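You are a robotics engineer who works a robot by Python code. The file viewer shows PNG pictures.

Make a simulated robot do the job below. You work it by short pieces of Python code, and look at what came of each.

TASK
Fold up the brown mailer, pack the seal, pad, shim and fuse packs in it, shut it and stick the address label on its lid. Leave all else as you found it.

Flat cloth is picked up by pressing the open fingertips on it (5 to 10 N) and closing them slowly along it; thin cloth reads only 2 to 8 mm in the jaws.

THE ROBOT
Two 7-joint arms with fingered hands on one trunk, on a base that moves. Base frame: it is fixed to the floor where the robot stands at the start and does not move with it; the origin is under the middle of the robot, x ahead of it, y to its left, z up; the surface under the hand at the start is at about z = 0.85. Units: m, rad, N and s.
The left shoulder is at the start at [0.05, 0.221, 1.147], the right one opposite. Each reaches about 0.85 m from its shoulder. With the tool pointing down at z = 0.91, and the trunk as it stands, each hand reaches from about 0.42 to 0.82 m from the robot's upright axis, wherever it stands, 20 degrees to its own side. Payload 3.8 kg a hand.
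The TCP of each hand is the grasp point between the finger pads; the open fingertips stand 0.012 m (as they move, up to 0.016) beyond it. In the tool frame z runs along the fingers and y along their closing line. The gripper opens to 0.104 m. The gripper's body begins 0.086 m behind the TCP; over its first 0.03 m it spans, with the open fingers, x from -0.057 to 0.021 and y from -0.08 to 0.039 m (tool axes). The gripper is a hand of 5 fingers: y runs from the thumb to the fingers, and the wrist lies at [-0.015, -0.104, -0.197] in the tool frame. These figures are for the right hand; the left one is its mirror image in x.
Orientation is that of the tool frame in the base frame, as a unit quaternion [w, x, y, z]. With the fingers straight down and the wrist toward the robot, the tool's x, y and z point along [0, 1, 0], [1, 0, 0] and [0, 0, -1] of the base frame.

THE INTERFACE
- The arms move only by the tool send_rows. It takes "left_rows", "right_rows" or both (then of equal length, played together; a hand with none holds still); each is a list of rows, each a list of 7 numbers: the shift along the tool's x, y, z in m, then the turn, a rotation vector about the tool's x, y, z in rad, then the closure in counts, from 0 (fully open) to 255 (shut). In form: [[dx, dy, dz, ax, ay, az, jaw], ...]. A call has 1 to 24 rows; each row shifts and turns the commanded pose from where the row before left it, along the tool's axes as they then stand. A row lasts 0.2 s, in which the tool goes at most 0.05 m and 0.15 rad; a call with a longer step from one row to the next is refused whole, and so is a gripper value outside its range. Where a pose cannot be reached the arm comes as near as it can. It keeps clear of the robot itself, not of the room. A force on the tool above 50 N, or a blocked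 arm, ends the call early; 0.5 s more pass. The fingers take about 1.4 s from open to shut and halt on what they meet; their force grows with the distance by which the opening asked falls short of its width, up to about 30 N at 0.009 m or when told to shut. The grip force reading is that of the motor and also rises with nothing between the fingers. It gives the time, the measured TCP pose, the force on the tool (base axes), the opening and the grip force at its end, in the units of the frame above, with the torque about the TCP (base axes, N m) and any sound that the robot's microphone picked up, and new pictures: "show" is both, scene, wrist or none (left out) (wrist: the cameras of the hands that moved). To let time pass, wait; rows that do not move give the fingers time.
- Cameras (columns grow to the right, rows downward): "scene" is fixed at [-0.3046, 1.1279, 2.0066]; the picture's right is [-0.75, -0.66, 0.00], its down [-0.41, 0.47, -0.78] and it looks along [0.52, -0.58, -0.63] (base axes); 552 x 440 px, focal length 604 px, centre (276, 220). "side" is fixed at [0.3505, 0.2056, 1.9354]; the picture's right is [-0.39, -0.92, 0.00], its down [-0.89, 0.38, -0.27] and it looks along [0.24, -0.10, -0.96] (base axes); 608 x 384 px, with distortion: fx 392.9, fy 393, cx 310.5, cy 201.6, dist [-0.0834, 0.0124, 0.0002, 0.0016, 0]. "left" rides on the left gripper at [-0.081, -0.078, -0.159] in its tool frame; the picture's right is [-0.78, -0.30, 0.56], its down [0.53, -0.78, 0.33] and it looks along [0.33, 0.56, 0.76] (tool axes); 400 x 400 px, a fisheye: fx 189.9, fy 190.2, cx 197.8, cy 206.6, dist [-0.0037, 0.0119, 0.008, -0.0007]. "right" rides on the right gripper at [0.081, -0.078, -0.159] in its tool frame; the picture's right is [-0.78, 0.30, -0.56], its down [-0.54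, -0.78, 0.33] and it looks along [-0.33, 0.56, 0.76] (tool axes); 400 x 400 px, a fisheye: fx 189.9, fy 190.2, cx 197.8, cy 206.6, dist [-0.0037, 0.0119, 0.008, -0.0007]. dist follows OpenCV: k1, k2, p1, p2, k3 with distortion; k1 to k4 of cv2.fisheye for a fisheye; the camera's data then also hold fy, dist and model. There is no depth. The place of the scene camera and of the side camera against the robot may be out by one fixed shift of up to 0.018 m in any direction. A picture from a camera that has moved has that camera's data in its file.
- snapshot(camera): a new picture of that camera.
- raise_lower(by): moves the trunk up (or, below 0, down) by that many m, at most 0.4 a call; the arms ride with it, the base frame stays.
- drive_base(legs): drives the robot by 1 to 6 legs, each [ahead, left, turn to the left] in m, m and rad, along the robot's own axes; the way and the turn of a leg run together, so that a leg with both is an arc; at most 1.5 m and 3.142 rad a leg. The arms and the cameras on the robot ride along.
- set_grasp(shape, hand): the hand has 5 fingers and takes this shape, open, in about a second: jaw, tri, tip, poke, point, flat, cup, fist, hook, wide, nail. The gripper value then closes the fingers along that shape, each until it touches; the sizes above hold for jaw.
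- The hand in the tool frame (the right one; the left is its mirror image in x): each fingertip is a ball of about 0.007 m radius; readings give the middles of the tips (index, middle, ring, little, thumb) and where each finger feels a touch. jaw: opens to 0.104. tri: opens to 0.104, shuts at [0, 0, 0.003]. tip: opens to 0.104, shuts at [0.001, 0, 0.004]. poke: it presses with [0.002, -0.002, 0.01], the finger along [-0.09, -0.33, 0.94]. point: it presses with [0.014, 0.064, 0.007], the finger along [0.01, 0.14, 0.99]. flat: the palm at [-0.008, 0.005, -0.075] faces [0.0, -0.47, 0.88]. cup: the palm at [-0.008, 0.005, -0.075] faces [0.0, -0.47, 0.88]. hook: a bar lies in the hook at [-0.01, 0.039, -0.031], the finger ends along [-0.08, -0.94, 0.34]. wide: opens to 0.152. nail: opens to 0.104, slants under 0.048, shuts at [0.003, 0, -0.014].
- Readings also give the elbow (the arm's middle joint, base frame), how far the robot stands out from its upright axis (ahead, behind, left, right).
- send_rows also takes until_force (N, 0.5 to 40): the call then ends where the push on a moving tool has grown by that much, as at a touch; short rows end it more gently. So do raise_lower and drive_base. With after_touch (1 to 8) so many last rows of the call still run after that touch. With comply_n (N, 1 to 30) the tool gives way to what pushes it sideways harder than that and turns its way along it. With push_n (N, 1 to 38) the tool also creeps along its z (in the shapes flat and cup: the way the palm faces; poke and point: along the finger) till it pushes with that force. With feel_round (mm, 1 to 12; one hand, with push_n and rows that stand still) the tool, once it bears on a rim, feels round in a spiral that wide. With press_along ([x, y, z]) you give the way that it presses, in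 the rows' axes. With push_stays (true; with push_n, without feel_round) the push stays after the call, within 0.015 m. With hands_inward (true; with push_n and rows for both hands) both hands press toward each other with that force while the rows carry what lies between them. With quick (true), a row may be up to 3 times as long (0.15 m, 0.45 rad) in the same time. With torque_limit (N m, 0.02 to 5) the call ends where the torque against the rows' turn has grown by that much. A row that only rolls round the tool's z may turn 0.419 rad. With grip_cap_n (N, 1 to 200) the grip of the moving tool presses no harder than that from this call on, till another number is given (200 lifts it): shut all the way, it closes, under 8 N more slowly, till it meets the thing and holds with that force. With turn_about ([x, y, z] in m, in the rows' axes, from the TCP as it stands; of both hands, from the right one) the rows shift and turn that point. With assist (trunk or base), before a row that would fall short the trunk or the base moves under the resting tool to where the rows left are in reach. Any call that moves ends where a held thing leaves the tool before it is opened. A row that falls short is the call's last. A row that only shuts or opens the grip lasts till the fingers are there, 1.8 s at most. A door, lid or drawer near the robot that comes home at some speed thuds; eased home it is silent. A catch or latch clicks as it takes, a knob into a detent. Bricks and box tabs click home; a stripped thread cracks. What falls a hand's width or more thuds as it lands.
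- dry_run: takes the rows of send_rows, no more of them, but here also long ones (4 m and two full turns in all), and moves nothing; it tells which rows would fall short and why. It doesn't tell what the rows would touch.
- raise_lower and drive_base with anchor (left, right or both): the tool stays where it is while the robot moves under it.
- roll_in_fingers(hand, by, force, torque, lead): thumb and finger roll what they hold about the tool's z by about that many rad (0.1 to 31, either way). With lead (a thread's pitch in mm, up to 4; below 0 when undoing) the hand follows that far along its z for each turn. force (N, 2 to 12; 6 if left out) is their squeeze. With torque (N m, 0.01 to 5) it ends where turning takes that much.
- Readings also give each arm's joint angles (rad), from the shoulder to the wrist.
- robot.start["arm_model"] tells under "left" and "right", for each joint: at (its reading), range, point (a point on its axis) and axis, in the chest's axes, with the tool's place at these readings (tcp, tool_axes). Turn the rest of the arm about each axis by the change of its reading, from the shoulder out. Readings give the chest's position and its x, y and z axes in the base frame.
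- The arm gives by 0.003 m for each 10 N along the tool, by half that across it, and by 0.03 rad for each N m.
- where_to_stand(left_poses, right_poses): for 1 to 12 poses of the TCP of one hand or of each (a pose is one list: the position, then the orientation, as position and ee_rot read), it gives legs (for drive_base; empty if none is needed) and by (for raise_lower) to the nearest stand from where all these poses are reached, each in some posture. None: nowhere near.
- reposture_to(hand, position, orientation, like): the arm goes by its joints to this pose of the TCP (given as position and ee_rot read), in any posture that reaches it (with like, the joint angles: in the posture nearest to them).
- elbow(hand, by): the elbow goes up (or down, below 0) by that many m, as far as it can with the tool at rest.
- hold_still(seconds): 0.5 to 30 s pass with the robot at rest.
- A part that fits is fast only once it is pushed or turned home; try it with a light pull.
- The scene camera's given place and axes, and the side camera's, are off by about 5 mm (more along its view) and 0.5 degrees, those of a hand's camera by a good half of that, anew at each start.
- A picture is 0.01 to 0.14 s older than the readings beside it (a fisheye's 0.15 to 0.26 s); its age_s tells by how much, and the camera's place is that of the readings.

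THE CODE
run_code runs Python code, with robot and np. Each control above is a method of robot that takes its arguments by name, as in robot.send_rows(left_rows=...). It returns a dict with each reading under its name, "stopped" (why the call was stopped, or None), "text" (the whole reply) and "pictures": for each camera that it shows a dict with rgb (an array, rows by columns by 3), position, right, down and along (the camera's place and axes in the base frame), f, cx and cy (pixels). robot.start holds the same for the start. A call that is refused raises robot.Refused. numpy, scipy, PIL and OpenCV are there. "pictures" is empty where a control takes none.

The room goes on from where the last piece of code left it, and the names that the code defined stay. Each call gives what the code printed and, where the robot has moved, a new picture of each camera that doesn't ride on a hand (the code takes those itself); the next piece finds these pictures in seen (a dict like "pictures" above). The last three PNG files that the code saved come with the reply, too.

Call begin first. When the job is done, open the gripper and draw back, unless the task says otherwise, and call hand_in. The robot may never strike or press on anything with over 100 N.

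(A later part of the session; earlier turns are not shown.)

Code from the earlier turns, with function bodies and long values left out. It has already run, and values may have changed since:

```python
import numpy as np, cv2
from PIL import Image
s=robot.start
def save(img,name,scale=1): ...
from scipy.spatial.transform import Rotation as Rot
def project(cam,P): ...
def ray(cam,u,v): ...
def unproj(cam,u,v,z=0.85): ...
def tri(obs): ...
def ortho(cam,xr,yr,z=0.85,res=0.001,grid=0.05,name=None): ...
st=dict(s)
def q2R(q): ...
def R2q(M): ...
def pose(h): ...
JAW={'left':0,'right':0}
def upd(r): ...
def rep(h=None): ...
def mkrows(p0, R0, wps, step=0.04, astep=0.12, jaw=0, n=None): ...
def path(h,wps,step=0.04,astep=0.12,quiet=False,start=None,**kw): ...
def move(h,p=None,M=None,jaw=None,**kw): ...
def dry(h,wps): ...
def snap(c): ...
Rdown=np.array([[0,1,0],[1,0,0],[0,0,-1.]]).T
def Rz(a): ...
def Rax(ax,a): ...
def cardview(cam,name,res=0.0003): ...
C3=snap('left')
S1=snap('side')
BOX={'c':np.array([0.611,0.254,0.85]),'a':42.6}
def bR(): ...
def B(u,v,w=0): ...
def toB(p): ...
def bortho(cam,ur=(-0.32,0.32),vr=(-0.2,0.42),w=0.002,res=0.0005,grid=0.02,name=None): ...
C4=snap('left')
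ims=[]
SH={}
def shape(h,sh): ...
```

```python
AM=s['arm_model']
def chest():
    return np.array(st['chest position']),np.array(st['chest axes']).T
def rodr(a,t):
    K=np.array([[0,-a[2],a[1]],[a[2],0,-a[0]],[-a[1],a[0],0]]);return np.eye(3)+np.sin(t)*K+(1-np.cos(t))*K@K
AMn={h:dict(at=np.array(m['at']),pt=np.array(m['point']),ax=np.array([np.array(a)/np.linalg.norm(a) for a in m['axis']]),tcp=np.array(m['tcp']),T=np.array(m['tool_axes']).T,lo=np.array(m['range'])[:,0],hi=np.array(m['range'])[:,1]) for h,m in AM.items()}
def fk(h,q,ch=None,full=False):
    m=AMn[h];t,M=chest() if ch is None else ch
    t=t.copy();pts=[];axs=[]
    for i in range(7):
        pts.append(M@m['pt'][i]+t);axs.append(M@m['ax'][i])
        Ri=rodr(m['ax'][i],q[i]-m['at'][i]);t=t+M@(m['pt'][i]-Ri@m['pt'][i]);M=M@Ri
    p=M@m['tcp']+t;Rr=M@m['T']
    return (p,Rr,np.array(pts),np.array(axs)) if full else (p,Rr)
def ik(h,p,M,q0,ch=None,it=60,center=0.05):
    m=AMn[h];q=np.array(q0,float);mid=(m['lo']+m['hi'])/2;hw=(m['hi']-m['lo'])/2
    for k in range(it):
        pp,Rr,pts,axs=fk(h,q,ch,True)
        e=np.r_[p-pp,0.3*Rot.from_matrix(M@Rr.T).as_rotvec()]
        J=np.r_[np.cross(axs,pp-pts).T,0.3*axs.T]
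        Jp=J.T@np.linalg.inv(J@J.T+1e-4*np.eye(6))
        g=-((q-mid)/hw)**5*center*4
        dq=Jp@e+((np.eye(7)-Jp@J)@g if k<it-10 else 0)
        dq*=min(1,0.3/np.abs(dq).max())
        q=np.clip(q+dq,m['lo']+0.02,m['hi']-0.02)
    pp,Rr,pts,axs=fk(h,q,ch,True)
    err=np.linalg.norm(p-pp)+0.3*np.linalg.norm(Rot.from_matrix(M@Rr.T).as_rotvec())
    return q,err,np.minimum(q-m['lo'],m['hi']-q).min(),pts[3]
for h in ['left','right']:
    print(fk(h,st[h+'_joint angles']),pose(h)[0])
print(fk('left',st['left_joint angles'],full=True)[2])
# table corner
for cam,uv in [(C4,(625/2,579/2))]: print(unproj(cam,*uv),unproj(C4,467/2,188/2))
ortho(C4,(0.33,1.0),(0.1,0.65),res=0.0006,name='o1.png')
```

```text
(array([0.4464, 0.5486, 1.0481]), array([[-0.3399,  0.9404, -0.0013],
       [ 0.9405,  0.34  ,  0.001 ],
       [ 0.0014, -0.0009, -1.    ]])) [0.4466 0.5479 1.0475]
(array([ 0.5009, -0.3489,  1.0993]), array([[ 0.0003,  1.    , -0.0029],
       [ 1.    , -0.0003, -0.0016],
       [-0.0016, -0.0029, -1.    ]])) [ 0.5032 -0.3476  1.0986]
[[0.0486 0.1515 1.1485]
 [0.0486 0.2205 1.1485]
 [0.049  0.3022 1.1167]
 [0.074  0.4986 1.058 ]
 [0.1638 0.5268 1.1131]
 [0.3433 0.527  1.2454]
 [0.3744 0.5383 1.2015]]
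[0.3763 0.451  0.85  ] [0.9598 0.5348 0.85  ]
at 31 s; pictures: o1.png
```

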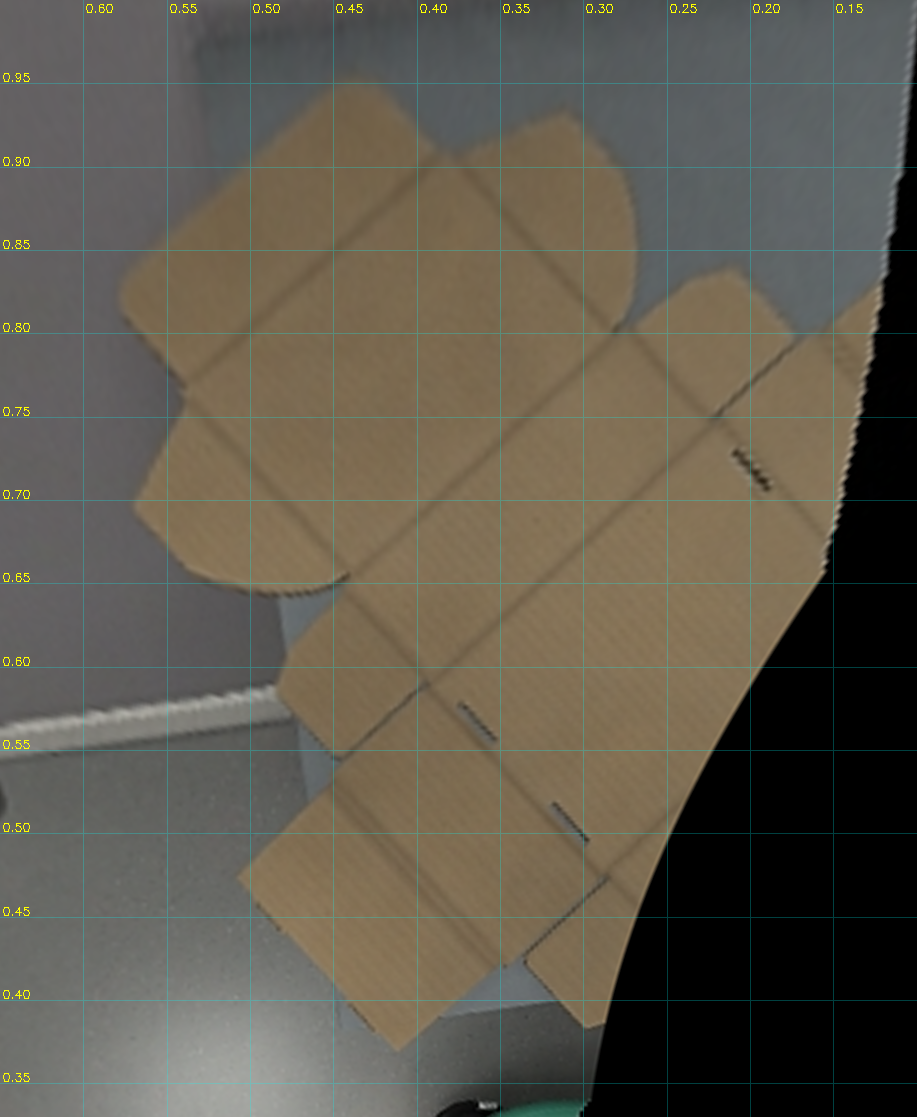

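```python
TAB={'c':np.array([0.379,0.448,0.85]),'a':8.3}
def tR():
    a=np.radians(TAB['a']);return np.array([[np.sin(a),-np.cos(a),0],[np.cos(a),np.sin(a),0],[0,0,1]]).T
def T(u,v,w=0): return TAB['c']+tR()@np.array([u,v,w])
def toT(p): return tR().T@(np.array(p)-TAB['c'])
def ori(yaw,pitch=0,roll=0):
    # yaw: heading of hand (deg, base); pitch>0: fingers tilt forward; roll about the heading axis
    return Rz(yaw)@Rax([1,0,0],roll)@Rax([0,1,0],-pitch)@Rdown
print(ori(0,45)[:,2])
c0,M0=chest()
seeds={'left':[np.array(st['left_joint angles']),np.array([0.148,1.199,0.593,1.785,1.058,-1.59,0.276]),np.array([-0.389,1.798,0.862,1.923,1.543,-1.243,0.55])],
'right':[np.array(st['right_joint angles']),np.array([0.148,1.199,0.593,1.785,1.058,-1.59,0.276])]}
import time;t0=time.time()
for dz in [0,0.12]:
  for pitch in [-20,0,45]:
    print('dz',dz,'pitch',pitch)
    for x,y in [(0.45,0.0),(0.6,0.0),(0.6,0.15),(0.75,0.1),(0.6,-0.1)]:
        out=[]
        for yaw in [45,0,-45,-90,-120]:
            q,e,mg,el=ik('left',np.array([x,y,0.9]),ori(yaw,pitch),seeds['left'][0],(c0+[0,0,dz],M0),it=40)
            out.append('%4d:%s'%(yaw,('%.2f'%mg) if e<0.003 else ' -- '))
        print('   ',x,y,' '.join(out))
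print(time.time()-t0)
```

```text
[ 0.7071  0.     -0.7071]
dz 0 pitch -20
    0.45 0.0   45:0.29    0:0.40  -45:0.52  -90:0.54 -120:0.49
    0.6 0.0   45:0.29    0:0.48  -45:0.55  -90:0.45 -120:0.33
    0.6 0.15   45:0.30    0:0.47  -45:0.53  -90:0.45 -120:0.35
    0.75 0.1   45: --     0: --   -45: --   -90: --  -120: -- 
    0.6 -0.1   45:0.07    0:0.21  -45:0.18  -90: --  -120: -- 
dz 0 pitch 0
    0.45 0.0   45:0.12    0:0.29  -45:0.44  -90:0.68 -120:0.51
    0.6 0.0   45:0.17    0:0.54  -45:0.77  -90:0.61 -120: -- 
    0.6 0.15   45:0.18    0:0.61  -45:0.78  -90:0.50 -120:0.20
    0.75 0.1   45: --     0:0.49  -45: --   -90: --  -120: -- 
    0.6 -0.1   45:0.05    0:0.41  -45:0.52  -90:0.32 -120: -- 
dz 0 pitch 45
    0.45 0.0   45:0.12    0:0.31  -45:0.27  -90:0.74 -120:0.31
    0.6 0.0   45:0.16    0:0.67  -45:0.81  -90:0.56 -120: -- 
    0.6 0.15   45:0.41    0:0.52  -45:0.84  -90:0.32 -120: -- 
    0.75 0.1   45: --     0:0.66  -45:0.62  -90: --  -120: -- 
    0.6 -0.1   45: --     0:0.45  -45:0.73  -90:0.39 -120: -- 
dz 0.12 pitch -20
    0.45 0.0   45:0.21    0:0.43  -45:0.59  -90:0.62 -120:0.56
    0.6 0.0   45:0.41    0:0.49  -45:0.47  -90:0.32 -120: -- 
    0.6 0.15   45:0.43    0:0.63  -45:0.69  -90:0.59 -120:0.48
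    0.75 0.1   45: --     0: --   -45: --   -90: --  -120: -- 
    0.6 -0.1   45: --     0:0.04  -45: --   -90: --  -120: -- 
dz 0.12 pitch 0
    0.45 0.0   45: --     0:0.45  -45:0.58  -90:0.77 -120:0.58
    0.6 0.0   45:0.35    0:0.62  -45:0.70  -90:0.50 -120: -- 
    0.6 0.15   45:0.36    0:0.81  -45:0.95  -90:0.61 -120: -- 
    0.75 0.1   45: --     0: --   -45: --   -90: --  -120: -- 
    0.6 -0.1   45: --     0:0.34  -45:0.45  -90: --  -120: -- 
dz 0.12 pitch 45
    0.45 0.0   45:0.16    0:0.57  -45:0.59  -90:0.67 -120:0.24
    0.6 0.0   45:0.04    0:0.54  -45:1.01  -90: --  -120: -- 
    0.6 0.15   45:0.45    0:0.53  -45:0.71  -90: --  -120: -- 
    0.75 0.1   45: --     0:0.44  -45: --   -90: --  -120: -- 
    0.6 -0.1   45: --     0:0.36  -45:0.68  -90: --  -120: -- 
2.538905143737793
at 31 s; pictures: none, as the robot has not moved
```

```python
def goto(x,y,hd,**kw):
    X,Y,H=st['robot x, y, heading'];dh=np.radians(hd)-H
    d=np.array([x-X,y-Y]);c,s_=np.cos(H),np.sin(H)
    legs=[]
    if np.linalg.norm(d)>0.003: legs.append([float(c*d[0]+s_*d[1]),float(-s_*d[0]+c*d[1]),0.0])
    if abs(dh)>0.005: legs.append([0.0,0.0,float(dh)])
    r=upd(robot.drive_base(legs=legs,**kw));print(st['robot x, y, heading'],r['stopped']);return r
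move('left',(0.48,0.33,1.08),Rdown)
move('right',(0.5,-0.25,1.08),Rdown,jaw=0)
p=T(0.10,-0.45);print(p)
goto(p[0],p[1],8.3);rep()
print(st['chest position'],st['chest axes'])
```

```text
left p [0.4807 0.3307 1.0825] z [-0.  0. -1.] y [ 1.  0. -0.] F [-0.1, -1.3, -0.4] gap 0.1018 gf 0.0
right p [ 0.4982 -0.2519  1.0803] z [ 0. -0. -1.] y [1. 0. 0.] F [0.4, 0.5, 0.4] gap 0.103 gf 0.1
[-0.0519  0.2841  0.85  ]
[-0.0495, 0.2878, 0.138] None
left p [0.3785 0.6809 1.0825] z [-0. -0. -1.] y [ 0.99  0.14 -0.  ] F [0.6, 0.6, 0.7] gap 0.1018 gf 0.0
right p [0.4784 0.108  1.0816] z [ 0.  0. -1.] y [0.99 0.14 0.  ] F [-0.4, -0.7, 0.0] gap 0.103 gf 0.1
[-0.0391, 0.2878, 1.151] [[0.9799, 0.1394, -0.1427], [-0.141, 0.99, -0.0006], [0.1412, 0.0207, 0.9898]]
at 37 s; pictures: scene, side
```

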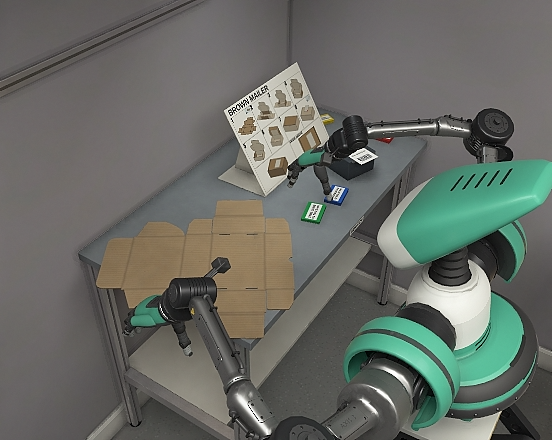

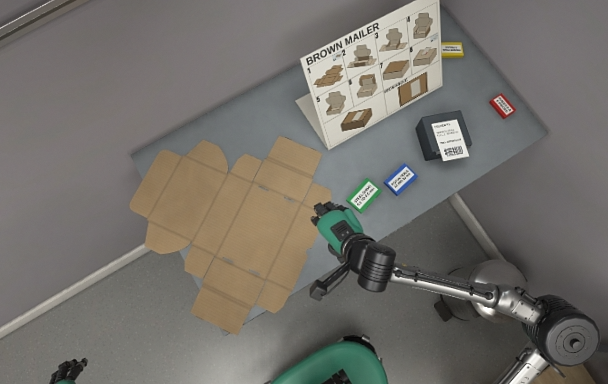

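```python
M=ori(BOX['a']+25)
wps=[(B(0.03,0,0.12),M),(B(0.03,0,0.03),M)]
print(dry('right',wps+[(B(0.03,0,0.01),M),(T(0.115,0.085,0.01),ori(8.3+25))]))
path('right',wps)
r=move('right',B(0.03,0,0.0),M,step=0.004,until_force=3)
print(r['text'])
```

```text
right hand would fall short: row 1, 2, 3, 4 (row 1: joint 1, 2 at its end (1 is at the shoulder); short by 0.011 m and 0.052 rad; another posture of the arm reaches the last pose; with assist the robot looks for a place from which the rows are in reach)
right fingertips at the last pose, as now bent (base frame): [[0.521, 0.381, 0.856], [0.534, 0.369, 0.856], [0.545, 0.355, 0.86], [0.548, 0.34, 0.878], [0.43, 0.314, 0.858]]
right p [0.6233 0.2258 0.9736] z [ 0.01  0.   -1.  ] y [0.42 0.91 0.  ] F [0.5, 0.2, 0.6] gap 0.103 gf 0.0
right p [0.6197 0.225  0.9458] z [ 0.01  0.   -1.  ] y [0.41 0.91 0.  ] F [-0.2, 0.9, -0.2] gap 0.103 gf 0.0
time: 42.2
left_position: [0.3782, 0.6805, 1.0828]
left_ee_rot: [-0.001, 0.655, 0.756, -0.001]
left_contact_force: [-0.3, -0.3, 1.0]
left_moment: [-0.04, -0.02, -0.02]
left_finger_gap: 0.1018
left_gripper_force: 0.0
left_shape: jaw
left_fingertips: [[-0.0063, 0.058, 0.0033], [0.0108, 0.0594, 0.0041], [0.0283, 0.0595, 0.0006], [0.0431, 0.0566, -0.0189], [-0.0009, -0.0585, 0.002]]
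left_joint angles: [0.101, 1.911, 0.297, 2.051, 1.623, -1.086, 0.634]
left_elbow: [-0.0372, 0.7867, 1.2519]
right_position: [0.6197, 0.225, 0.9458]
right_ee_rot: [0.003, 0.21, 0.978, 0.001]
right_contact_force: [-0.2, 0.9, -0.2]
right_moment: [-0.01, -0.01, -0.01]
right_finger_gap: 0.103
right_gripper_force: 0.0
right_shape: jaw
right_fingertips: [[0.0054, 0.0541, 0.0032], [-0.0109, 0.0594, 0.0039], [-0.0273, 0.0601, 0.0006], [-0.043, 0.0541, -0.0186], [0.0, -0.0595, 0.0023]]
right_joint angles: [-1.18, 2.56, 1.098, 1.096, 2.358, -0.859, -0.778]
right_elbow: [0.3009, -0.0273, 1.1973]
right hand out of reach, approached as far as the arm can: row 4 (row 4: joint 1, 2 at its end (1 is at the shoulder); short by 0.005 m and 0.0 rad)
right joints allow a turn about the tool's z of: [1.222, 0.0]
trunk travel left (down, up): [-0.224, 0.233]
robot x, y, heading: [-0.0494, 0.2877, 0.138]
stands out: [0.73, 0.338, 0.57, 0.435]
chest position: [-0.038, 0.287, 1.1517]
chest axes: [[0.9801, 0.1391, -0.1418], [-0.1405, 0.9901, 0.0], [0.1404, 0.02, 0.9899]]
at 42 s; pictures: scene, side
```

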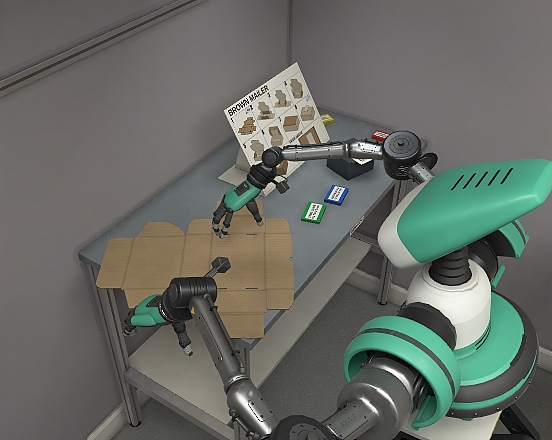

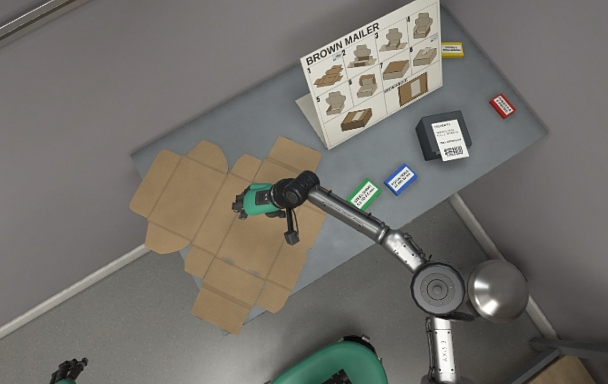

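```python
STD=('time','left_','right_','trunk travel','robot x','stands out','chest ')
def extra(r):
    for l in r['text'].split('\n'):
        if not l.startswith(STD) or 'touch' in l or 'feel' in l: print('  >',l[:400])
def bestq(h,poses,n=12,ch=None,verbose=True):
    m=AMn[h];rng=np.random.default_rng(0);res=[]
    for i in range(n):
        q=np.array([rng.uniform(0,1.6),rng.uniform(0.2,1.6),rng.uniform(-1,1),rng.uniform(1,2),rng.uniform(0,1.8),rng.uniform(-1.6,-0.5),rng.uniform(-1,1)])
        worst=9;E=0;q0=None
        for p,M in poses:
            q,e,mg,el=ik(h,np.array(p),M,q,ch,it=50,center=0.05 if q0 is None else 0.01)
            if q0 is None:q0=q.copy();el0=el
            worst=min(worst,mg);E=max(E,e)
        res.append((E>0.003,-worst,E,q0,el0))
    res.sort(key=lambda a:a[:2])
    if verbose: print('bestq',res[0][1:])
    return res[0][3]
def repo(h,p,M,q=None,later=[]):
    if q is None: q=bestq(h,[(p,M)]+later)
    r=upd(robot.reposture_to(hand=h,position=list(map(float,p)),orientation=R2q(M),like=list(map(float,q))))
    extra(r);rep(h);print(st[h+'_joint angles'],st[h+'_elbow']);return r
def path(h,wps,step=0.04,astep=0.12,quiet=False,start=None,still=0,**kw):
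    p,M=pose(h) if start is None else start
    rows=mkrows(p,M,wps,step,astep,JAW[h])
    rows+=[[0,0,0,0,0,0,rows[-1][6]]]*still
    for i in range(0,len(rows),24):
        r=upd(robot.send_rows(**{h+'_rows':rows[i:i+24]},**kw))
        JAW[h]=rows[min(i+23,len(rows)-1)][6]
        if not quiet or 'reach' in r['text']: extra(r)
        if r['stopped'] or 'out of reach' in r['text']: break
    if not quiet: rep(h)
    return r
move('right',(0.56,0.2,1.0),ori(55))
M=ori(BOX['a']+15)
repo('right',B(0.03,0,0.15),M,later=[(B(0.03,0,0.01),M),(T(0.115,0.085,0.01),ori(8.3+15))])
print(dry('right',[(B(0.03,0,0.01),M),(T(0.115,0.085,0.01),ori(8.3+15))]))
```

```text
> right joints allow a turn about the tool's z of: [1.571, -0.873]
right p [0.5599 0.2012 1.001 ] z [ 0.01  0.01 -1.  ] y [0.58 0.82 0.01] F [-0.6, 0.8, -0.4] gap 0.103 gf 0.0
bestq (np.float64(-0.6931702749348956), np.float64(4.0950601215746585e-16), array([ 1.5324,  0.5426, -1.0445,  1.0849,  1.4759, -1.2742, -0.4169]), array([ 0.3083, -0.0166,  1.111 ]))
right p [0.6306 0.2319 0.9997] z [ 0.  0. -1.] y [0.54 0.84 0.  ] F [0.6, 0.9, 0.3] gap 0.103 gf 0.2
[1.501, 0.529, -0.984, 1.089, 1.429, -1.299, -0.417] [0.3078, -0.0164, 1.1081]
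every row is in reach
right fingertips at the last pose, as now bent (base frame): [[0.527, 0.374, 0.856], [0.538, 0.36, 0.856], [0.546, 0.345, 0.86], [0.546, 0.329, 0.878], [0.425, 0.324, 0.858]]
at 48 s; pictures: scene, side
```

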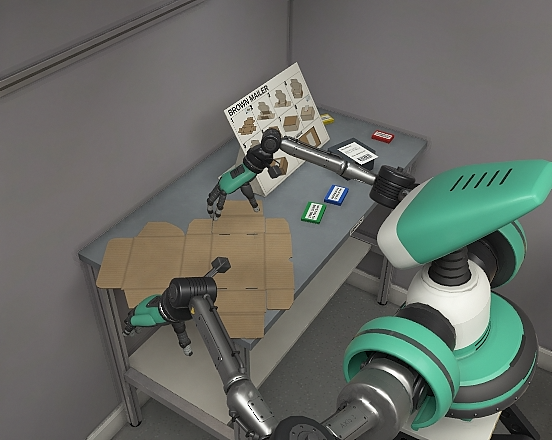

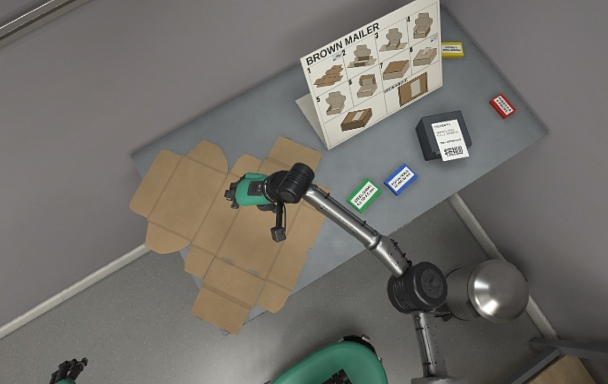

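```python
move('right',B(0.03,0,0.03),M)
r=move('right',B(0.03,0,0.0),M,step=0.003,until_force=3)
r=upd(robot.send_rows(right_rows=[[0,0,0,0,0,0,0]]*5,push_n=7));print(r['text'])
```

```text
> right joints allow a turn about the tool's z of: [2.269, -0.524]
right p [0.6305 0.2325 0.8794] z [-0.  0. -1.] y [0.54 0.84 0.  ] F [0.2, 0.8, -0.2] gap 0.103 gf 0.0
  > right_touch: [-, [-0.0091, 0.0622, 0.0122], -, -, -]
  > right joints allow a turn about the tool's z of: [2.269, -0.524]
  > stopped in row 8 (right hand): the force on the tool changed by as much as was asked; the commanded pose now lies on the row's line, as far along as the tool got
right p [0.63   0.2337 0.8633] z [ 0.  0. -1.] y [0.54 0.84 0.  ] F [0.6, 0.2, 0.2] gap 0.1029 gf 0.0
STOPPED stopped in row 8 (right hand): the force on the tool changed by as much as was asked; the commanded pose now lies on the row's line, as far along as the tool got
time: 52.3
left_position: [0.378, 0.6797, 1.0831]
left_ee_rot: [-0.001, 0.655, 0.756, -0.001]
left_contact_force: [-0.3, -0.2, -0.7]
left_mean force: [-0.01, -0.14, 0.14]
left_moment: [-0.01, 0.0, 0.02]
left_finger_gap: 0.1018
left_gripper_force: 0.0
left_shape: jaw
left_fingertips: [[-0.0063, 0.058, 0.0033], [0.0108, 0.0594, 0.0041], [0.0283, 0.0595, 0.0006], [0.0431, 0.0566, -0.0189], [-0.0009, -0.0585, 0.002]]
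left_joint angles: [0.103, 1.911, 0.297, 2.051, 1.625, -1.087, 0.634]
left_elbow: [-0.0394, 0.7851, 1.2498]
right_position: [0.6298, 0.2346, 0.863]
right_ee_rot: [0.003, 0.28, 0.96, 0.008]
right_contact_force: [-2.1, -1.7, 6.6]
right_mean force: [-0.68, -1.28, 5.0]
right_moment: [0.26, -0.22, 0.07]
right_finger_gap: 0.1031
right_gripper_force: 0.0
right_shape: jaw
right_fingertips: [[0.0054, 0.0541, 0.0032], [-0.0109, 0.0594, 0.0039], [-0.0273, 0.0601, 0.0006], [-0.043, 0.0541, -0.0186], [0.0, -0.0595, 0.0023]]
right_touch: [-, [-0.0087, 0.06, 0.0116], -, -, -]
right_joint angles: [1.272, 0.525, -1.016, 1.068, 1.395, -1.058, -0.517]
right_elbow: [0.295, -0.017, 1.0473]
right joints allow a turn about the tool's z of: [2.269, -0.524]
trunk travel left (down, up): [-0.224, 0.233]
robot x, y, heading: [-0.0495, 0.2877, 0.138]
stands out: [0.744, 0.337, 0.57, 0.423]
chest position: [-0.0409, 0.2872, 1.1508]
chest axes: [[0.9801, 0.1391, -0.1413], [-0.1405, 0.9901, 0.0], [0.1399, 0.0199, 0.99]]
at 52 s; pictures: scene, side
```

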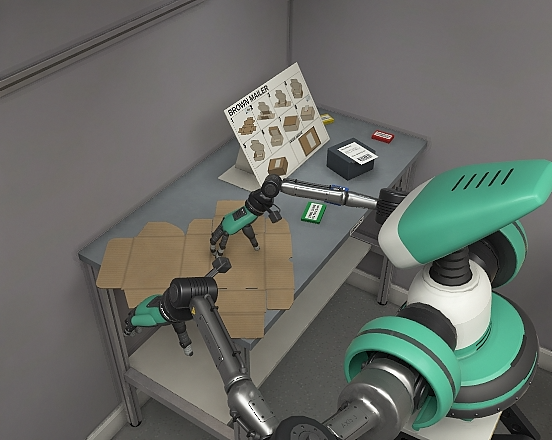

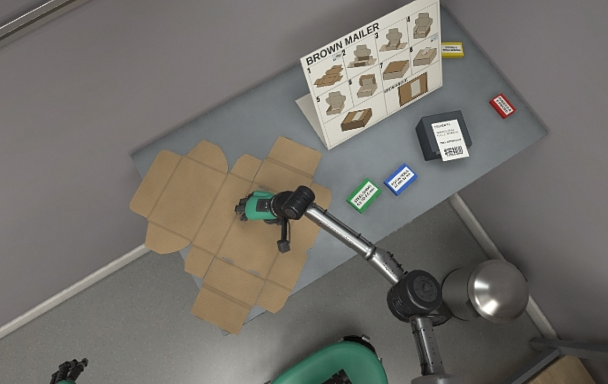

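```python
r=upd(robot.send_rows(right_rows=[[0,0,0,-0.01,0,0,0]]*2+[[0,0,0,0,0,0,0]]*4,push_n=7));extra(r);rep('right');print(st['right_moment'])
p,Mc=pose('right')
tgt=T(0.085+0.03,0.085,0);tgt[2]=p[2]
mid=(p+tgt)/2
r=path('right',[(mid,Rz(-14)@Mc)],step=0.008,astep=0.03,push_n=7,still=1)
S2=snap('side')
BOX2=dict(BOX)
```

```text
> right_touch: [-, [-0.0083, 0.0623, 0.012], -, -, [0.0001, -0.06, 0.0084]]
  > right joints allow a turn about the tool's z of: [2.269, -0.524]
right p [0.6298 0.2345 0.8631] z [ 0.02  0.02 -1.  ] y [0.54 0.84 0.03] F [-1.9, -1.7, 6.8] gap 0.1031 gf 0.0
[0.15, -0.12, -0.03]
  > right_touch: [-, [-0.0078, 0.0624, 0.0129], -, -, [0.0015, -0.059, 0.0076]]
  > right joints allow a turn about the tool's z of: [2.443, -1.396]
right p [0.5559 0.2887 0.8625] z [ 0.03  0.02 -1.  ] y [0.72 0.69 0.03] F [2.0, -2.4, 7.3] gap 0.0956 gf 0.0
at 58 s; pictures: scene, side
```

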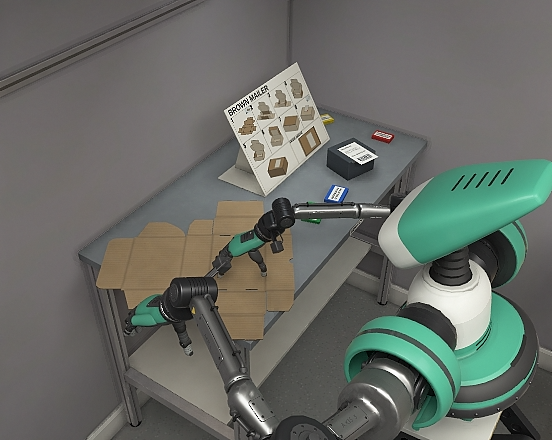

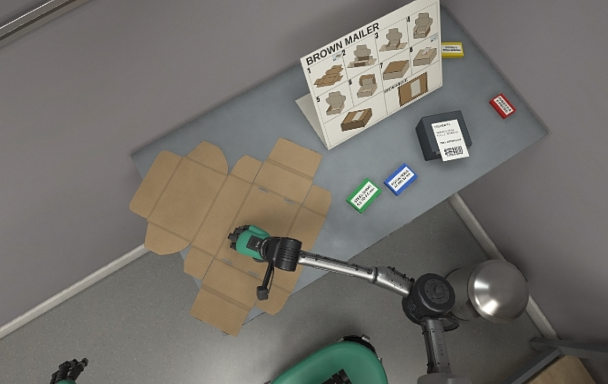

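```python
p,Mc=pose('right')
r=upd(robot.send_rows(right_rows=[[0,0,0,0,0,0,0]]*5,push_n=18));extra(r);rep('right')
p,Mc=pose('right')
r=path('right',[(p+np.array([-0.02,0.015,0]),Mc)],step=0.003,astep=0.03,push_n=18,still=1)
S3=snap('side')
a=bortho(S2,res=0.001);b=bortho(S3,res=0.001);save(np.hstack([a,b]),'a.png')
```

```text
> right_touch: [-, [-0.0078, 0.0598, 0.0118], -, -, [-0.0015, -0.0623, 0.0081]]
  > right joints allow a turn about the tool's z of: [2.443, -1.396]
right p [0.5554 0.2911 0.8635] z [ 0.03  0.02 -1.  ] y [0.72 0.69 0.04] F [-0.2, -1.9, 18.9] gap 0.093 gf 0.1
  > right_touch: [-, [-0.0082, 0.0632, 0.0111], -, -, [0.0058, -0.0628, 0.008]]
  > right joints allow a turn about the tool's z of: [2.618, -1.571]
right p [0.5396 0.3046 0.8616] z [ 0.03  0.01 -1.  ] y [0.72 0.69 0.03] F [5.7, -1.9, 19.0] gap 0.091 gf 0.0
at 65 s; pictures: scene, side, a.png
```

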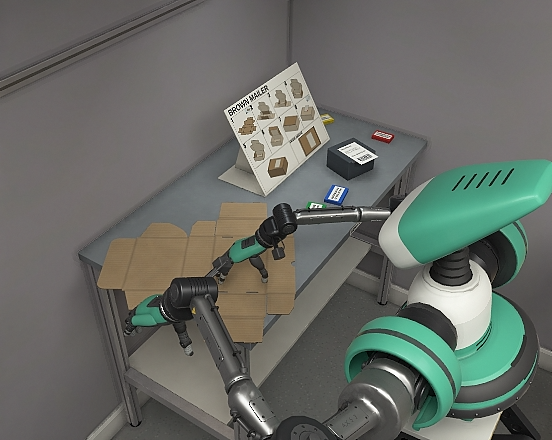

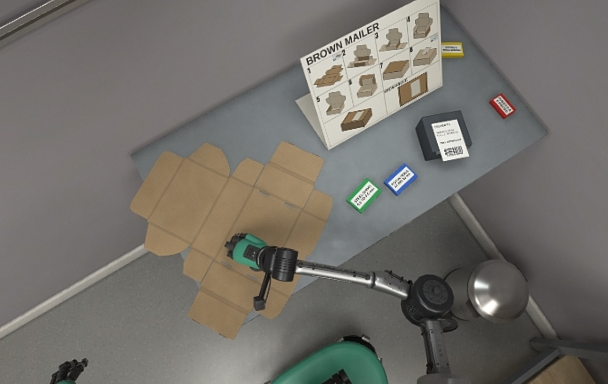

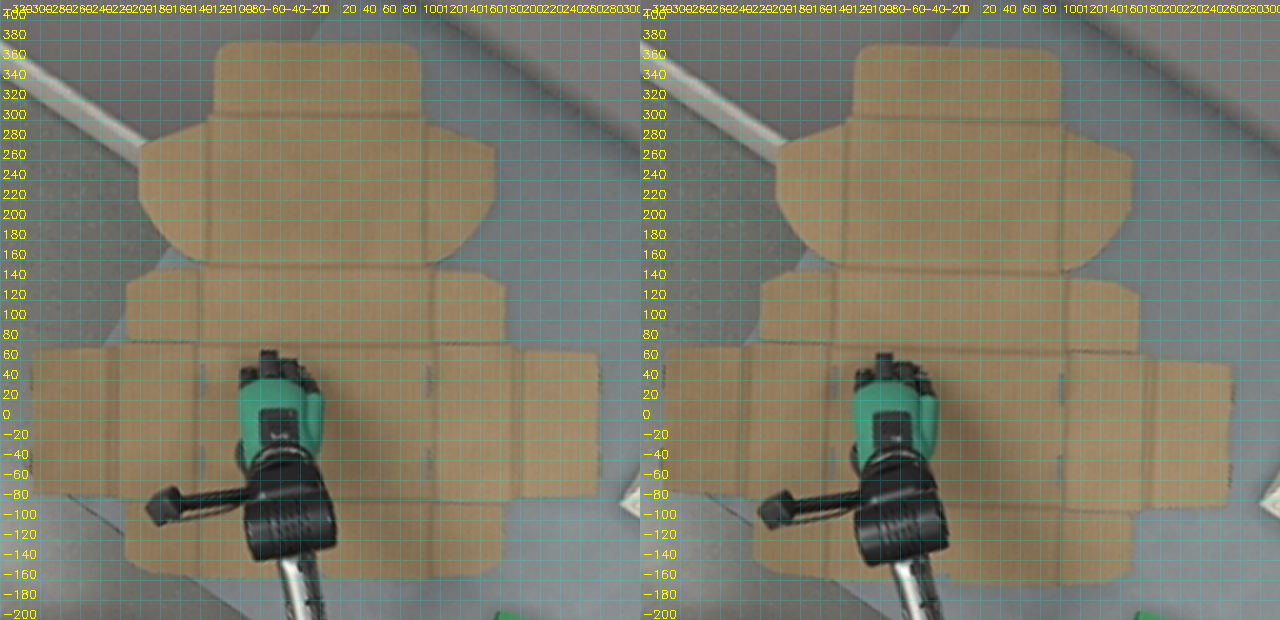

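```python
p,Mc=pose('right')
move('right',p+[0,0,0.06],ori(35),quiet=True)
shape('right','flat')
def tipto(h,tip,P,M): return np.array(P)-M@np.array(tip)
FLAT={'right':np.array([0.0,0.10,-0.019]),'left':np.array([0.0,0.10,-0.019])}
M=ori(35,0)
P=B(0.07,-0.01,0.04)
move('right',tipto('right',FLAT['right'],P,M),M,quiet=True)
r=move('right',tipto('right',FLAT['right'],P-[0,0,0.045],M),M,step=0.003,until_force=3)
r=upd(robot.send_rows(right_rows=[[0,0,0,0,0,0,0]]*5,push_n=8,press_along=[0,0,1]));extra(r);rep('right')
S2=snap('side')
p,Mc=pose('right')
r=path('right',[(p+np.array([-0.03,0.02,0]),Mc)],step=0.004,astep=0.03,push_n=8,press_along=[0,0,1],still=1)
S3=snap('side')
a=bortho(S2,res=0.001);b=bortho(S3,res=0.001);save(np.hstack([a,b]),'a.png')
```

```text
> right_touch: [-, [-0.0105, 0.1074, -0.0134], -, -, -]
  > right joints allow a turn about the tool's z of: [2.793, -1.571]
  > stopped in row 13 (right hand): the force on the tool changed by as much as was asked; the commanded pose now lies on the row's line, as far along as the tool got
right p [0.5682 0.1385 0.8397] z [ 0.  0. -1.] y [0.82 0.57 0.  ] F [0.2, 0.3, 0.7] gap 0.0959 gf 0.0
STOPPED stopped in row 13 (right hand): the force on the tool changed by as much as was asked; the commanded pose now lies on the row's line, as far along as the tool got
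  > right_touch: [-, [-0.0112, 0.1076, -0.019], -, -, -]
  > right joints allow a turn about the tool's z of: [2.793, -1.571]
right p [0.57   0.1399 0.832 ] z [ 0.02  0.01 -1.  ] y [0.82 0.57 0.02] F [-0.2, -0.9, 5.4] gap 0.0959 gf 0.1
  > right_touch: [-, [-0.0099, 0.1062, -0.0151], -, -, -]
  > right joints allow a turn about the tool's z of: [3.316, -2.094]
right p [0.5416 0.1585 0.8353] z [ 0.03  0.02 -1.  ] y [0.83 0.56 0.03] F [1.2, -2.6, 9.1] gap 0.0959 gf 0.1
at 78 s; pictures: scene, side, a.png
```

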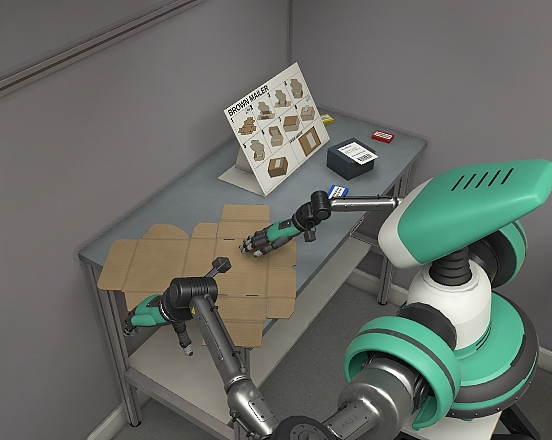

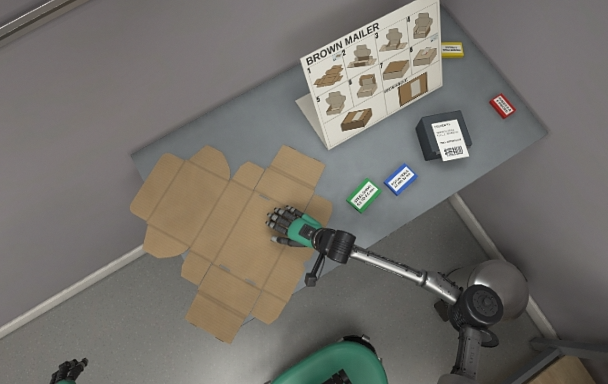

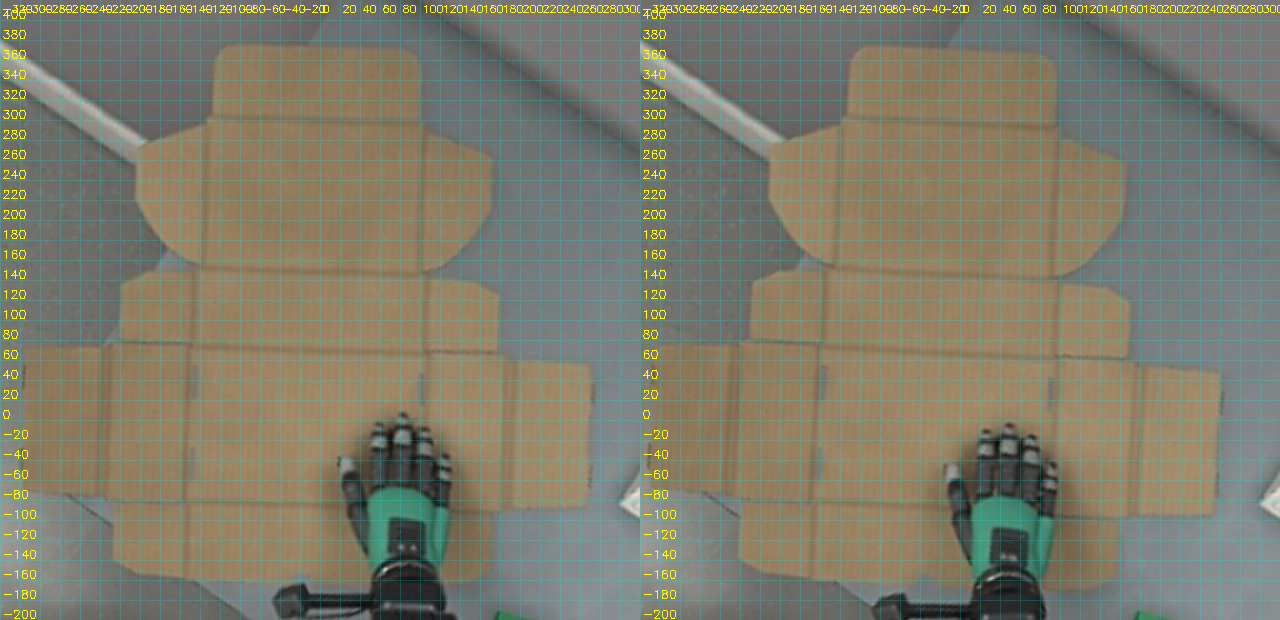

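```python
p,Mc=pose('right')
move('right',p+[0,0,0.1],ori(35),quiet=True)
move('right',(0.5,0.02,1.0),ori(35),quiet=True)
def mir(P): return [(-x,y) for x,y in P]
earF=[(116,-80),(188,-80),(188,-139),(164,-151),(116,-154)]
earB=[(x,-y) for x,y in earF]
wing=[(108,157),(127,163),(145,176),(162,197),(177,222),(177,275),(108,299)]
PAN={ # name:(parent, hinge point, hinge axis, polygon mm)
'floor':(None,None,None,[(-118.5,-77),(118.5,-77),(118.5,77),(-118.5,77)]),
'front':('floor',(0,-77),(-1,0),[(-116,-77),(116,-77),(116,-155),(-116,-155)]),
'back':('floor',(0,77),(1,0),[(-116,77),(116,77),(116,156),(-116,156)]),
'eFR':('front',(116,0),(0,-1),earF),'eFL':('front',(-116,0),(0,1),mir(earF)),
'eBR':('back',(116,0),(0,-1),earB),'eBL':('back',(-116,0),(0,1),mir(earB)),
'lid':('back',(0,156),(1,0),[(-108,156),(108,156),(108,306),(-108,306)]),
'tuck':('lid',(0,306),(1,0),[(-104,306),(104,306),(104,364),(99,375),(88,380),(-88,380),(-99,375),(-104,364)]),
'wR':('lid',(108,0),(0,-1),wing),'wL':('lid',(-108,0),(0,1),mir(wing)),
'sR':('floor',(118.5,0),(0,-1),[(118.5,-77),(197,-77),(197,77),(118.5,77)]),
'sL':('floor',(-118.5,0),(0,1),mir([(118.5,-77),(197,-77),(197,77),(118.5,77)])),
'tR':('sR',(197,0),(0,-1),[(197,-74),(205,-74),(205,74),(197,74)]),
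'tL':('sL',(-197,0),(0,1),mir([(197,-74),(205,-74),(205,74),(197,74)])),
'iR':('tR',(205,0),(0,-1),[(205,-74),(281,-71),(281,71),(205,74)]),
'iL':('tL',(-205,0),(0,1),mir([(205,-74),(281,-71),(281,71),(205,74)])),
}
ANG={k:0.0 for k in PAN}
def pantf(ang=None,box=None):
    ang=ANG if ang is None else ang;box=BOX if box is None else box
    a=np.radians(box['a']);Rb=np.array([[np.sin(a),-np.cos(a),0],[np.cos(a),np.sin(a),0],[0,0,1]]).T
    tf={'floor':(Rb,box['c']+np.array([0,0,0.001]))}
    for k,(par,hp,ax,poly) in PAN.items():
        if par is None: continue
        Rp,tp=tf[par];Ri=rodr(np.array([ax[0],ax[1],0.]),np.radians(ang[k]));h=np.array([hp[0],hp[1],0])/1000
        tf[k]=(Rp@Ri,tp+Rp@(h-Ri@h))
    return tf
def PP(k,u,v,w=0,ang=None,box=None):
    Rp,tp=pantf(ang,box)[k];return Rp@(np.array([u,v,w])/1000)+tp
def polys(ang=None,box=None):
    tf=pantf(ang,box)
    return {k:(np.c_[np.array(PAN[k][3],float),np.zeros(len(PAN[k][3]))]/1000)@tf[k][0].T+tf[k][1] for k in PAN}
def dens(P,n=6):
    return np.concatenate([np.linspace(P[i],P[(i+1)%len(P)],n,endpoint=False) for i in range(len(P))])
def overlay(cam,name=None,sc=4,draw=True,margin=25,maxw=1000,crop=None):
    pl={k:project(cam,dens(P)) for k,P in polys().items()}
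    allp=np.concatenate(list(pl.values()));H,W=cam['rgb'].shape[:2]
    x0,y0=np.maximum(allp.min(0)-margin,0).astype(int);x1,y1=np.minimum(allp.max(0)+margin,[W,H]).astype(int)
    if crop: x0,y0,x1,y1=crop
    sc=min(sc,int(maxw/max(x1-x0,y1-y0)*2)/2)
    img=cv2.resize(cam['rgb'][y0:y1,x0:x1],None,fx=sc,fy=sc,interpolation=cv2.INTER_CUBIC)
    if draw:
        ov=img.copy()
        for k,uv in pl.items():
            cv2.polylines(ov,[np.round(((uv-[x0,y0])*sc)*8).astype(np.int32)],True,(0,255,255),1,cv2.LINE_AA,3)
        img=cv2.addWeighted(ov,0.6,img,0.4,0)
    for x in range((x0//20+1)*20,x1,20): cv2.putText(img,str(x),(int((x-x0)*sc)-10,10),0,0.35,(255,255,0),1);cv2.line(img,(int((x-x0)*sc),12),(int((x-x0)*sc),18),(255,255,0))
    for y in range((y0//20+1)*20,y1,20): cv2.putText(img,str(y),(8,int((y-y0)*sc)+4),0,0.35,(255,255,0),1);cv2.line(img,(0,int((y-y0)*sc)),(6,int((y-y0)*sc)),(255,255,0))
    if name: Image.fromarray(img).save(name)
    return img
def cmask(cam):
    im=cam['rgb'].astype(np.float32)+1;r,g,b=im[...,0],im[...,1],im[...,2]
    return np.clip(((r-b)/(r+b)-0.06)/0.08,0,1)*((r>g)&(g>b)&(r>45))
def bgmask(cam):
    im=cam['rgb'].astype(np.float32)+1;r,g,b=im[...,0],im[...,1],im[...,2]
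    return (r>62)&(r<175)&(np.abs(g-(r+b)/2)<12)
def sil(cam,ang,box,ss=3):
    H,W=cam['rgb'].shape[:2];img=np.zeros((H*ss,W*ss),np.uint8)
    for k,P in polys(ang,box).items():
        cv2.fillPoly(img,[np.round((project(cam,dens(P,4))*ss-0.5)*16).astype(np.int32)],255,cv2.LINE_8,4)
    return cv2.resize(img,(W,H),interpolation=cv2.INTER_AREA).astype(np.float32)/255
from scipy.optimize import minimize
def autofit(cams,keys=[],posefit=True,steps=(8,4,2,1,0.5),verbose=True):
    data=[]
    for c in cams:
        m=cmask(c).astype(np.float32);w=((m>0.3)|bgmask(c)).astype(np.float32);data.append((c,m,w))
    def unpack(x):
        box={'c':BOX['c']+np.array([x[0],x[1],0])/1000,'a':BOX['a']+x[2]*0.4};ang=dict(ANG)
        for i,k in enumerate(keys):
            for kk in k.split('+'): ang[kk]+=x[3+i]*1.5
        return ang,box
    def cost(x):
        ang,box=unpack(x);return sum(float((w*(sil(c,ang,box,2)-m)**2).sum()) for c,m,w in data)
    x=np.zeros(3+len(keys));best=cost(x);c0=best
    for s_ in steps:
        for it in range(12):
            imp=False
            for i in range(0 if posefit else 3,len(x)):
                for sg in (1,-1):
                    y=x.copy();y[i]+=sg*s_;c=cost(y)
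                    if c<best: x,best,imp=y,c,True;break
            if not imp:break
    ang,box=unpack(x);ANG.update(ang);BOX.update(box)
    if verbose: print('fit %.0f->%.0f'%(c0,best),BOX,'T',toT(BOX['c'])[:2],{k:round(v) for k,v in ANG.items() if v})
def look(cams=('side','scene'),wait=True):
    if wait: upd(robot.hold_still(seconds=0.5))
    return [snap(c) for c in cams]
S1,SC1=look()
t0=time.time();autofit([S1,SC1]);print(time.time()-t0)
overlay(S1,'a.png');overlay(SC1,'b.png')
```

```text
fit 12843->7743 {'c': array([0.583 , 0.2689, 0.85  ]), 'a': np.float64(39.6)} T [0.2067 0.176 ] {}
1.4530739784240723
at 81 s; pictures: scene, side, a.png, b.png
```

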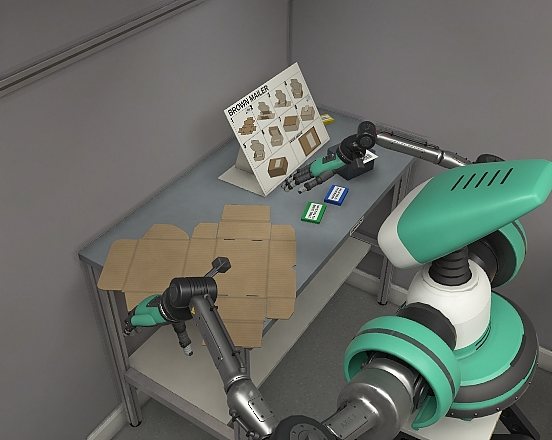

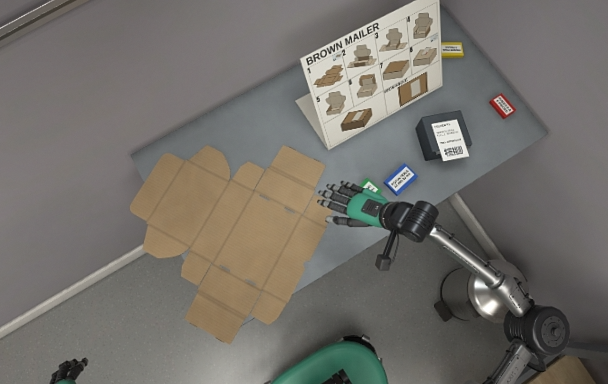

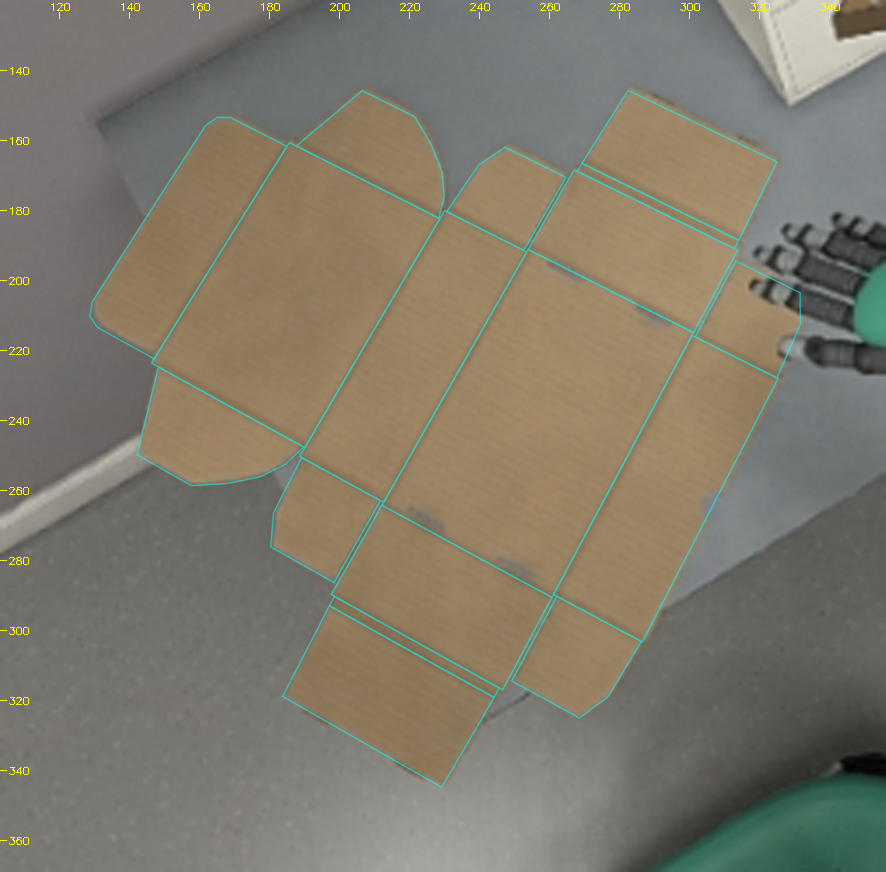

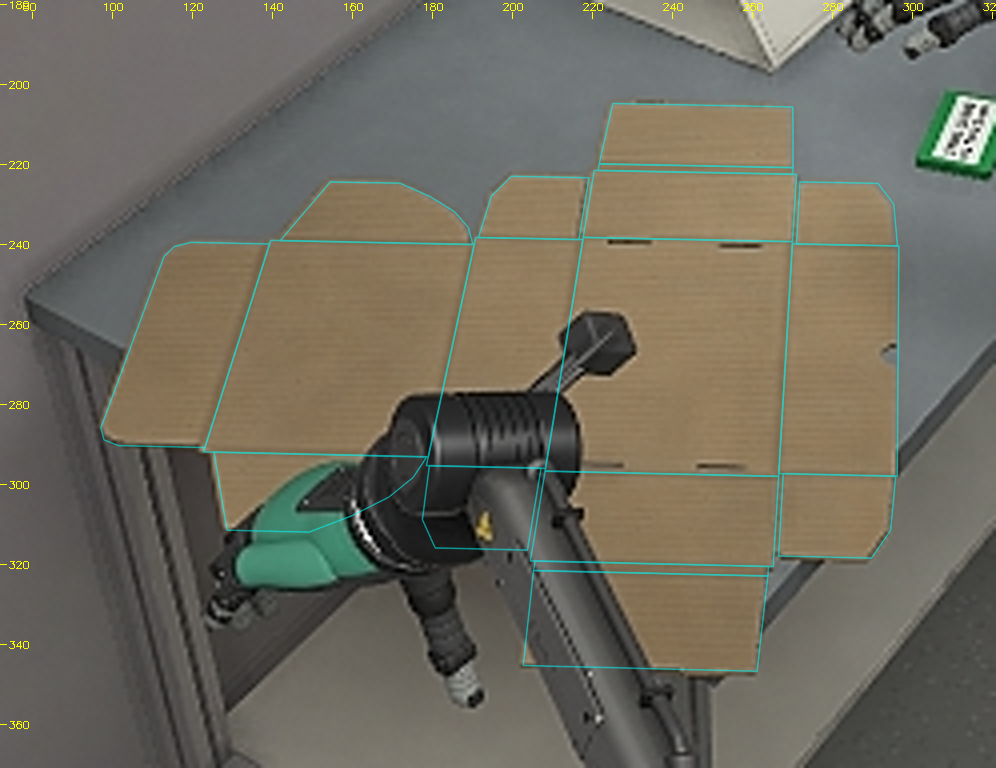

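```python
shape('right','jaw')
move('right',(0.45,0.02,1.05),ori(30),quiet=True)
Mg=ori(8.3-35,80);Pg=B(-0.260,0.042,0.0005)
Pend=T(0.085-0.260,0.085+0.042,0.0005);Mend=ori(8.3-35-31.3,80)
pre=Pg-0.08*np.array([Mg[0,2],Mg[1,2],0])
print(toT(Pg),toT(pre))
q=bestq('left',[(pre+[0,0,0.12],Mg),(pre,Mg),(Pg,Mg),(Pend,Mend)])
for p_,M_ in [(pre,Mg),(Pg,Mg),(Pend,Mend)]:
    o=ik('left',p_,M_,q);print(o[0],o[2],toT(o[3]))
rep()
```

```text
[-0.0373  0.0768  0.0005] [-0.0825  0.0122  0.0005]
bestq (np.float64(-0.2760186628593906), np.float64(0.013374446285279267), array([-0.3144,  0.72  , -0.0042,  2.1198,  0.1939,  0.555 ,  0.4949]), array([-0.1273,  0.6923,  0.9347]))
[-0.1949  0.6367 -0.2228  1.7361  0.1465  0.8504  0.4022] 0.7771439496615633 [-0.2907 -0.4473  0.06  ]
[ 0.0673  0.5348 -0.3693  1.5852  0.1227  0.7634  0.3889] 0.9280973041833152 [-0.2618 -0.3874  0.0367]
[ 0.8753  0.5338 -0.6416  0.3549 -0.1885  1.7412  1.0809] 0.265885322242035 [-0.2548 -0.2038  0.1168]
left p [0.3785 0.6814 1.0826] z [-0.  0. -1.] y [ 0.99  0.14 -0.  ] F [0.2, 0.5, 0.6] gap 0.1018 gf 0.0
right p [0.4513 0.023  1.0499] z [ 0.  0. -1.] y [0.87 0.5  0.  ] F [-0.7, -0.7, -0.7] gap 0.1035 gf 0.0
at 83 s; pictures: scene, side
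```

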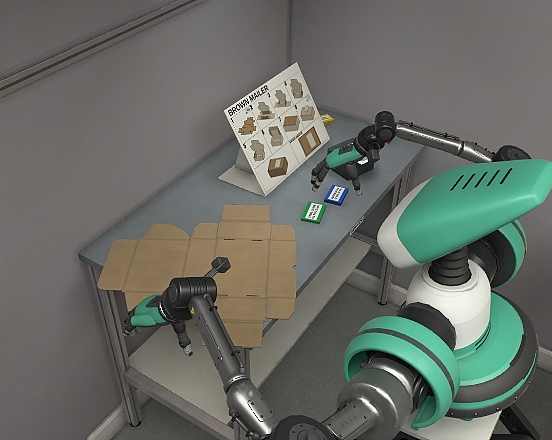

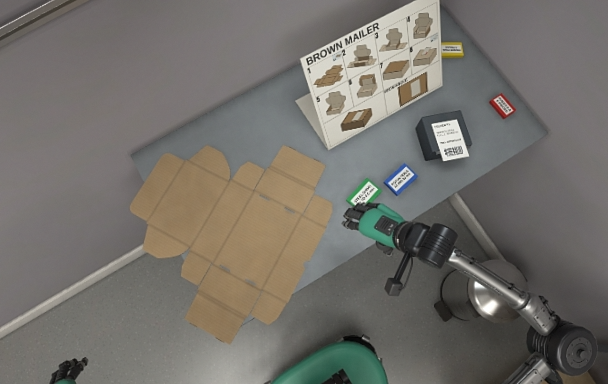

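```python
Mg=ori(8.3-28,78);Mend=ori(8.3-28-31.3,78)
pre=Pg-0.08*np.array([Mg[0,2],Mg[1,2],0])
P1=pre+np.array([0,0.06,0.14])
repo('left',P1,ori(8.3-28,60),later=[(pre,Mg),(Pg,Mg),(Pend,Mend)])
print(dry('left',[(pre+[0,0.06,0],Mg),(pre,Mg),(Pg,Mg),(Pend,Mend)]))
path('left',[(pre+[0,0.04,0],Mg,110),(pre,Mg)])
S1,SC1,L1=look(('side','scene','left'))
overlay(L1,'a.png')
```

```text
bestq (np.float64(-0.16434954319623296), np.float64(5.576551471354202e-16), array([-0.5631,  0.9133,  0.3806,  2.3489,  0.0553,  0.103 ,  0.8817]), array([-0.1523,  0.7346,  0.9978]))
left p [0.3751 0.5826 0.9916] z [ 0.82 -0.29 -0.5 ] y [ 0.47 -0.17  0.87] F [-0.5, -0.6, -0.2] gap 0.1018 gf 0.0
[-0.562, 0.913, 0.375, 2.346, 0.094, 0.106, 0.84] [-0.151, 0.7326, 0.9988]
every row is in reach
left fingertips at the last pose, as now bent (base frame): [[0.485, 0.624, 0.905], [0.499, 0.634, 0.906], [0.509, 0.647, 0.908], [0.509, 0.672, 0.909], [0.473, 0.648, 0.791]]
  > left joints allow a turn about the tool's z of: [3.316, -1.047]
left p [0.3773 0.5244 0.8486] z [ 0.92 -0.33 -0.21] y [ 0.2  -0.07  0.98] F [-0.7, 0.2, -0.5] gap 0.0591 gf 0.0
at 88 s; pictures: scene, side, a.png
```

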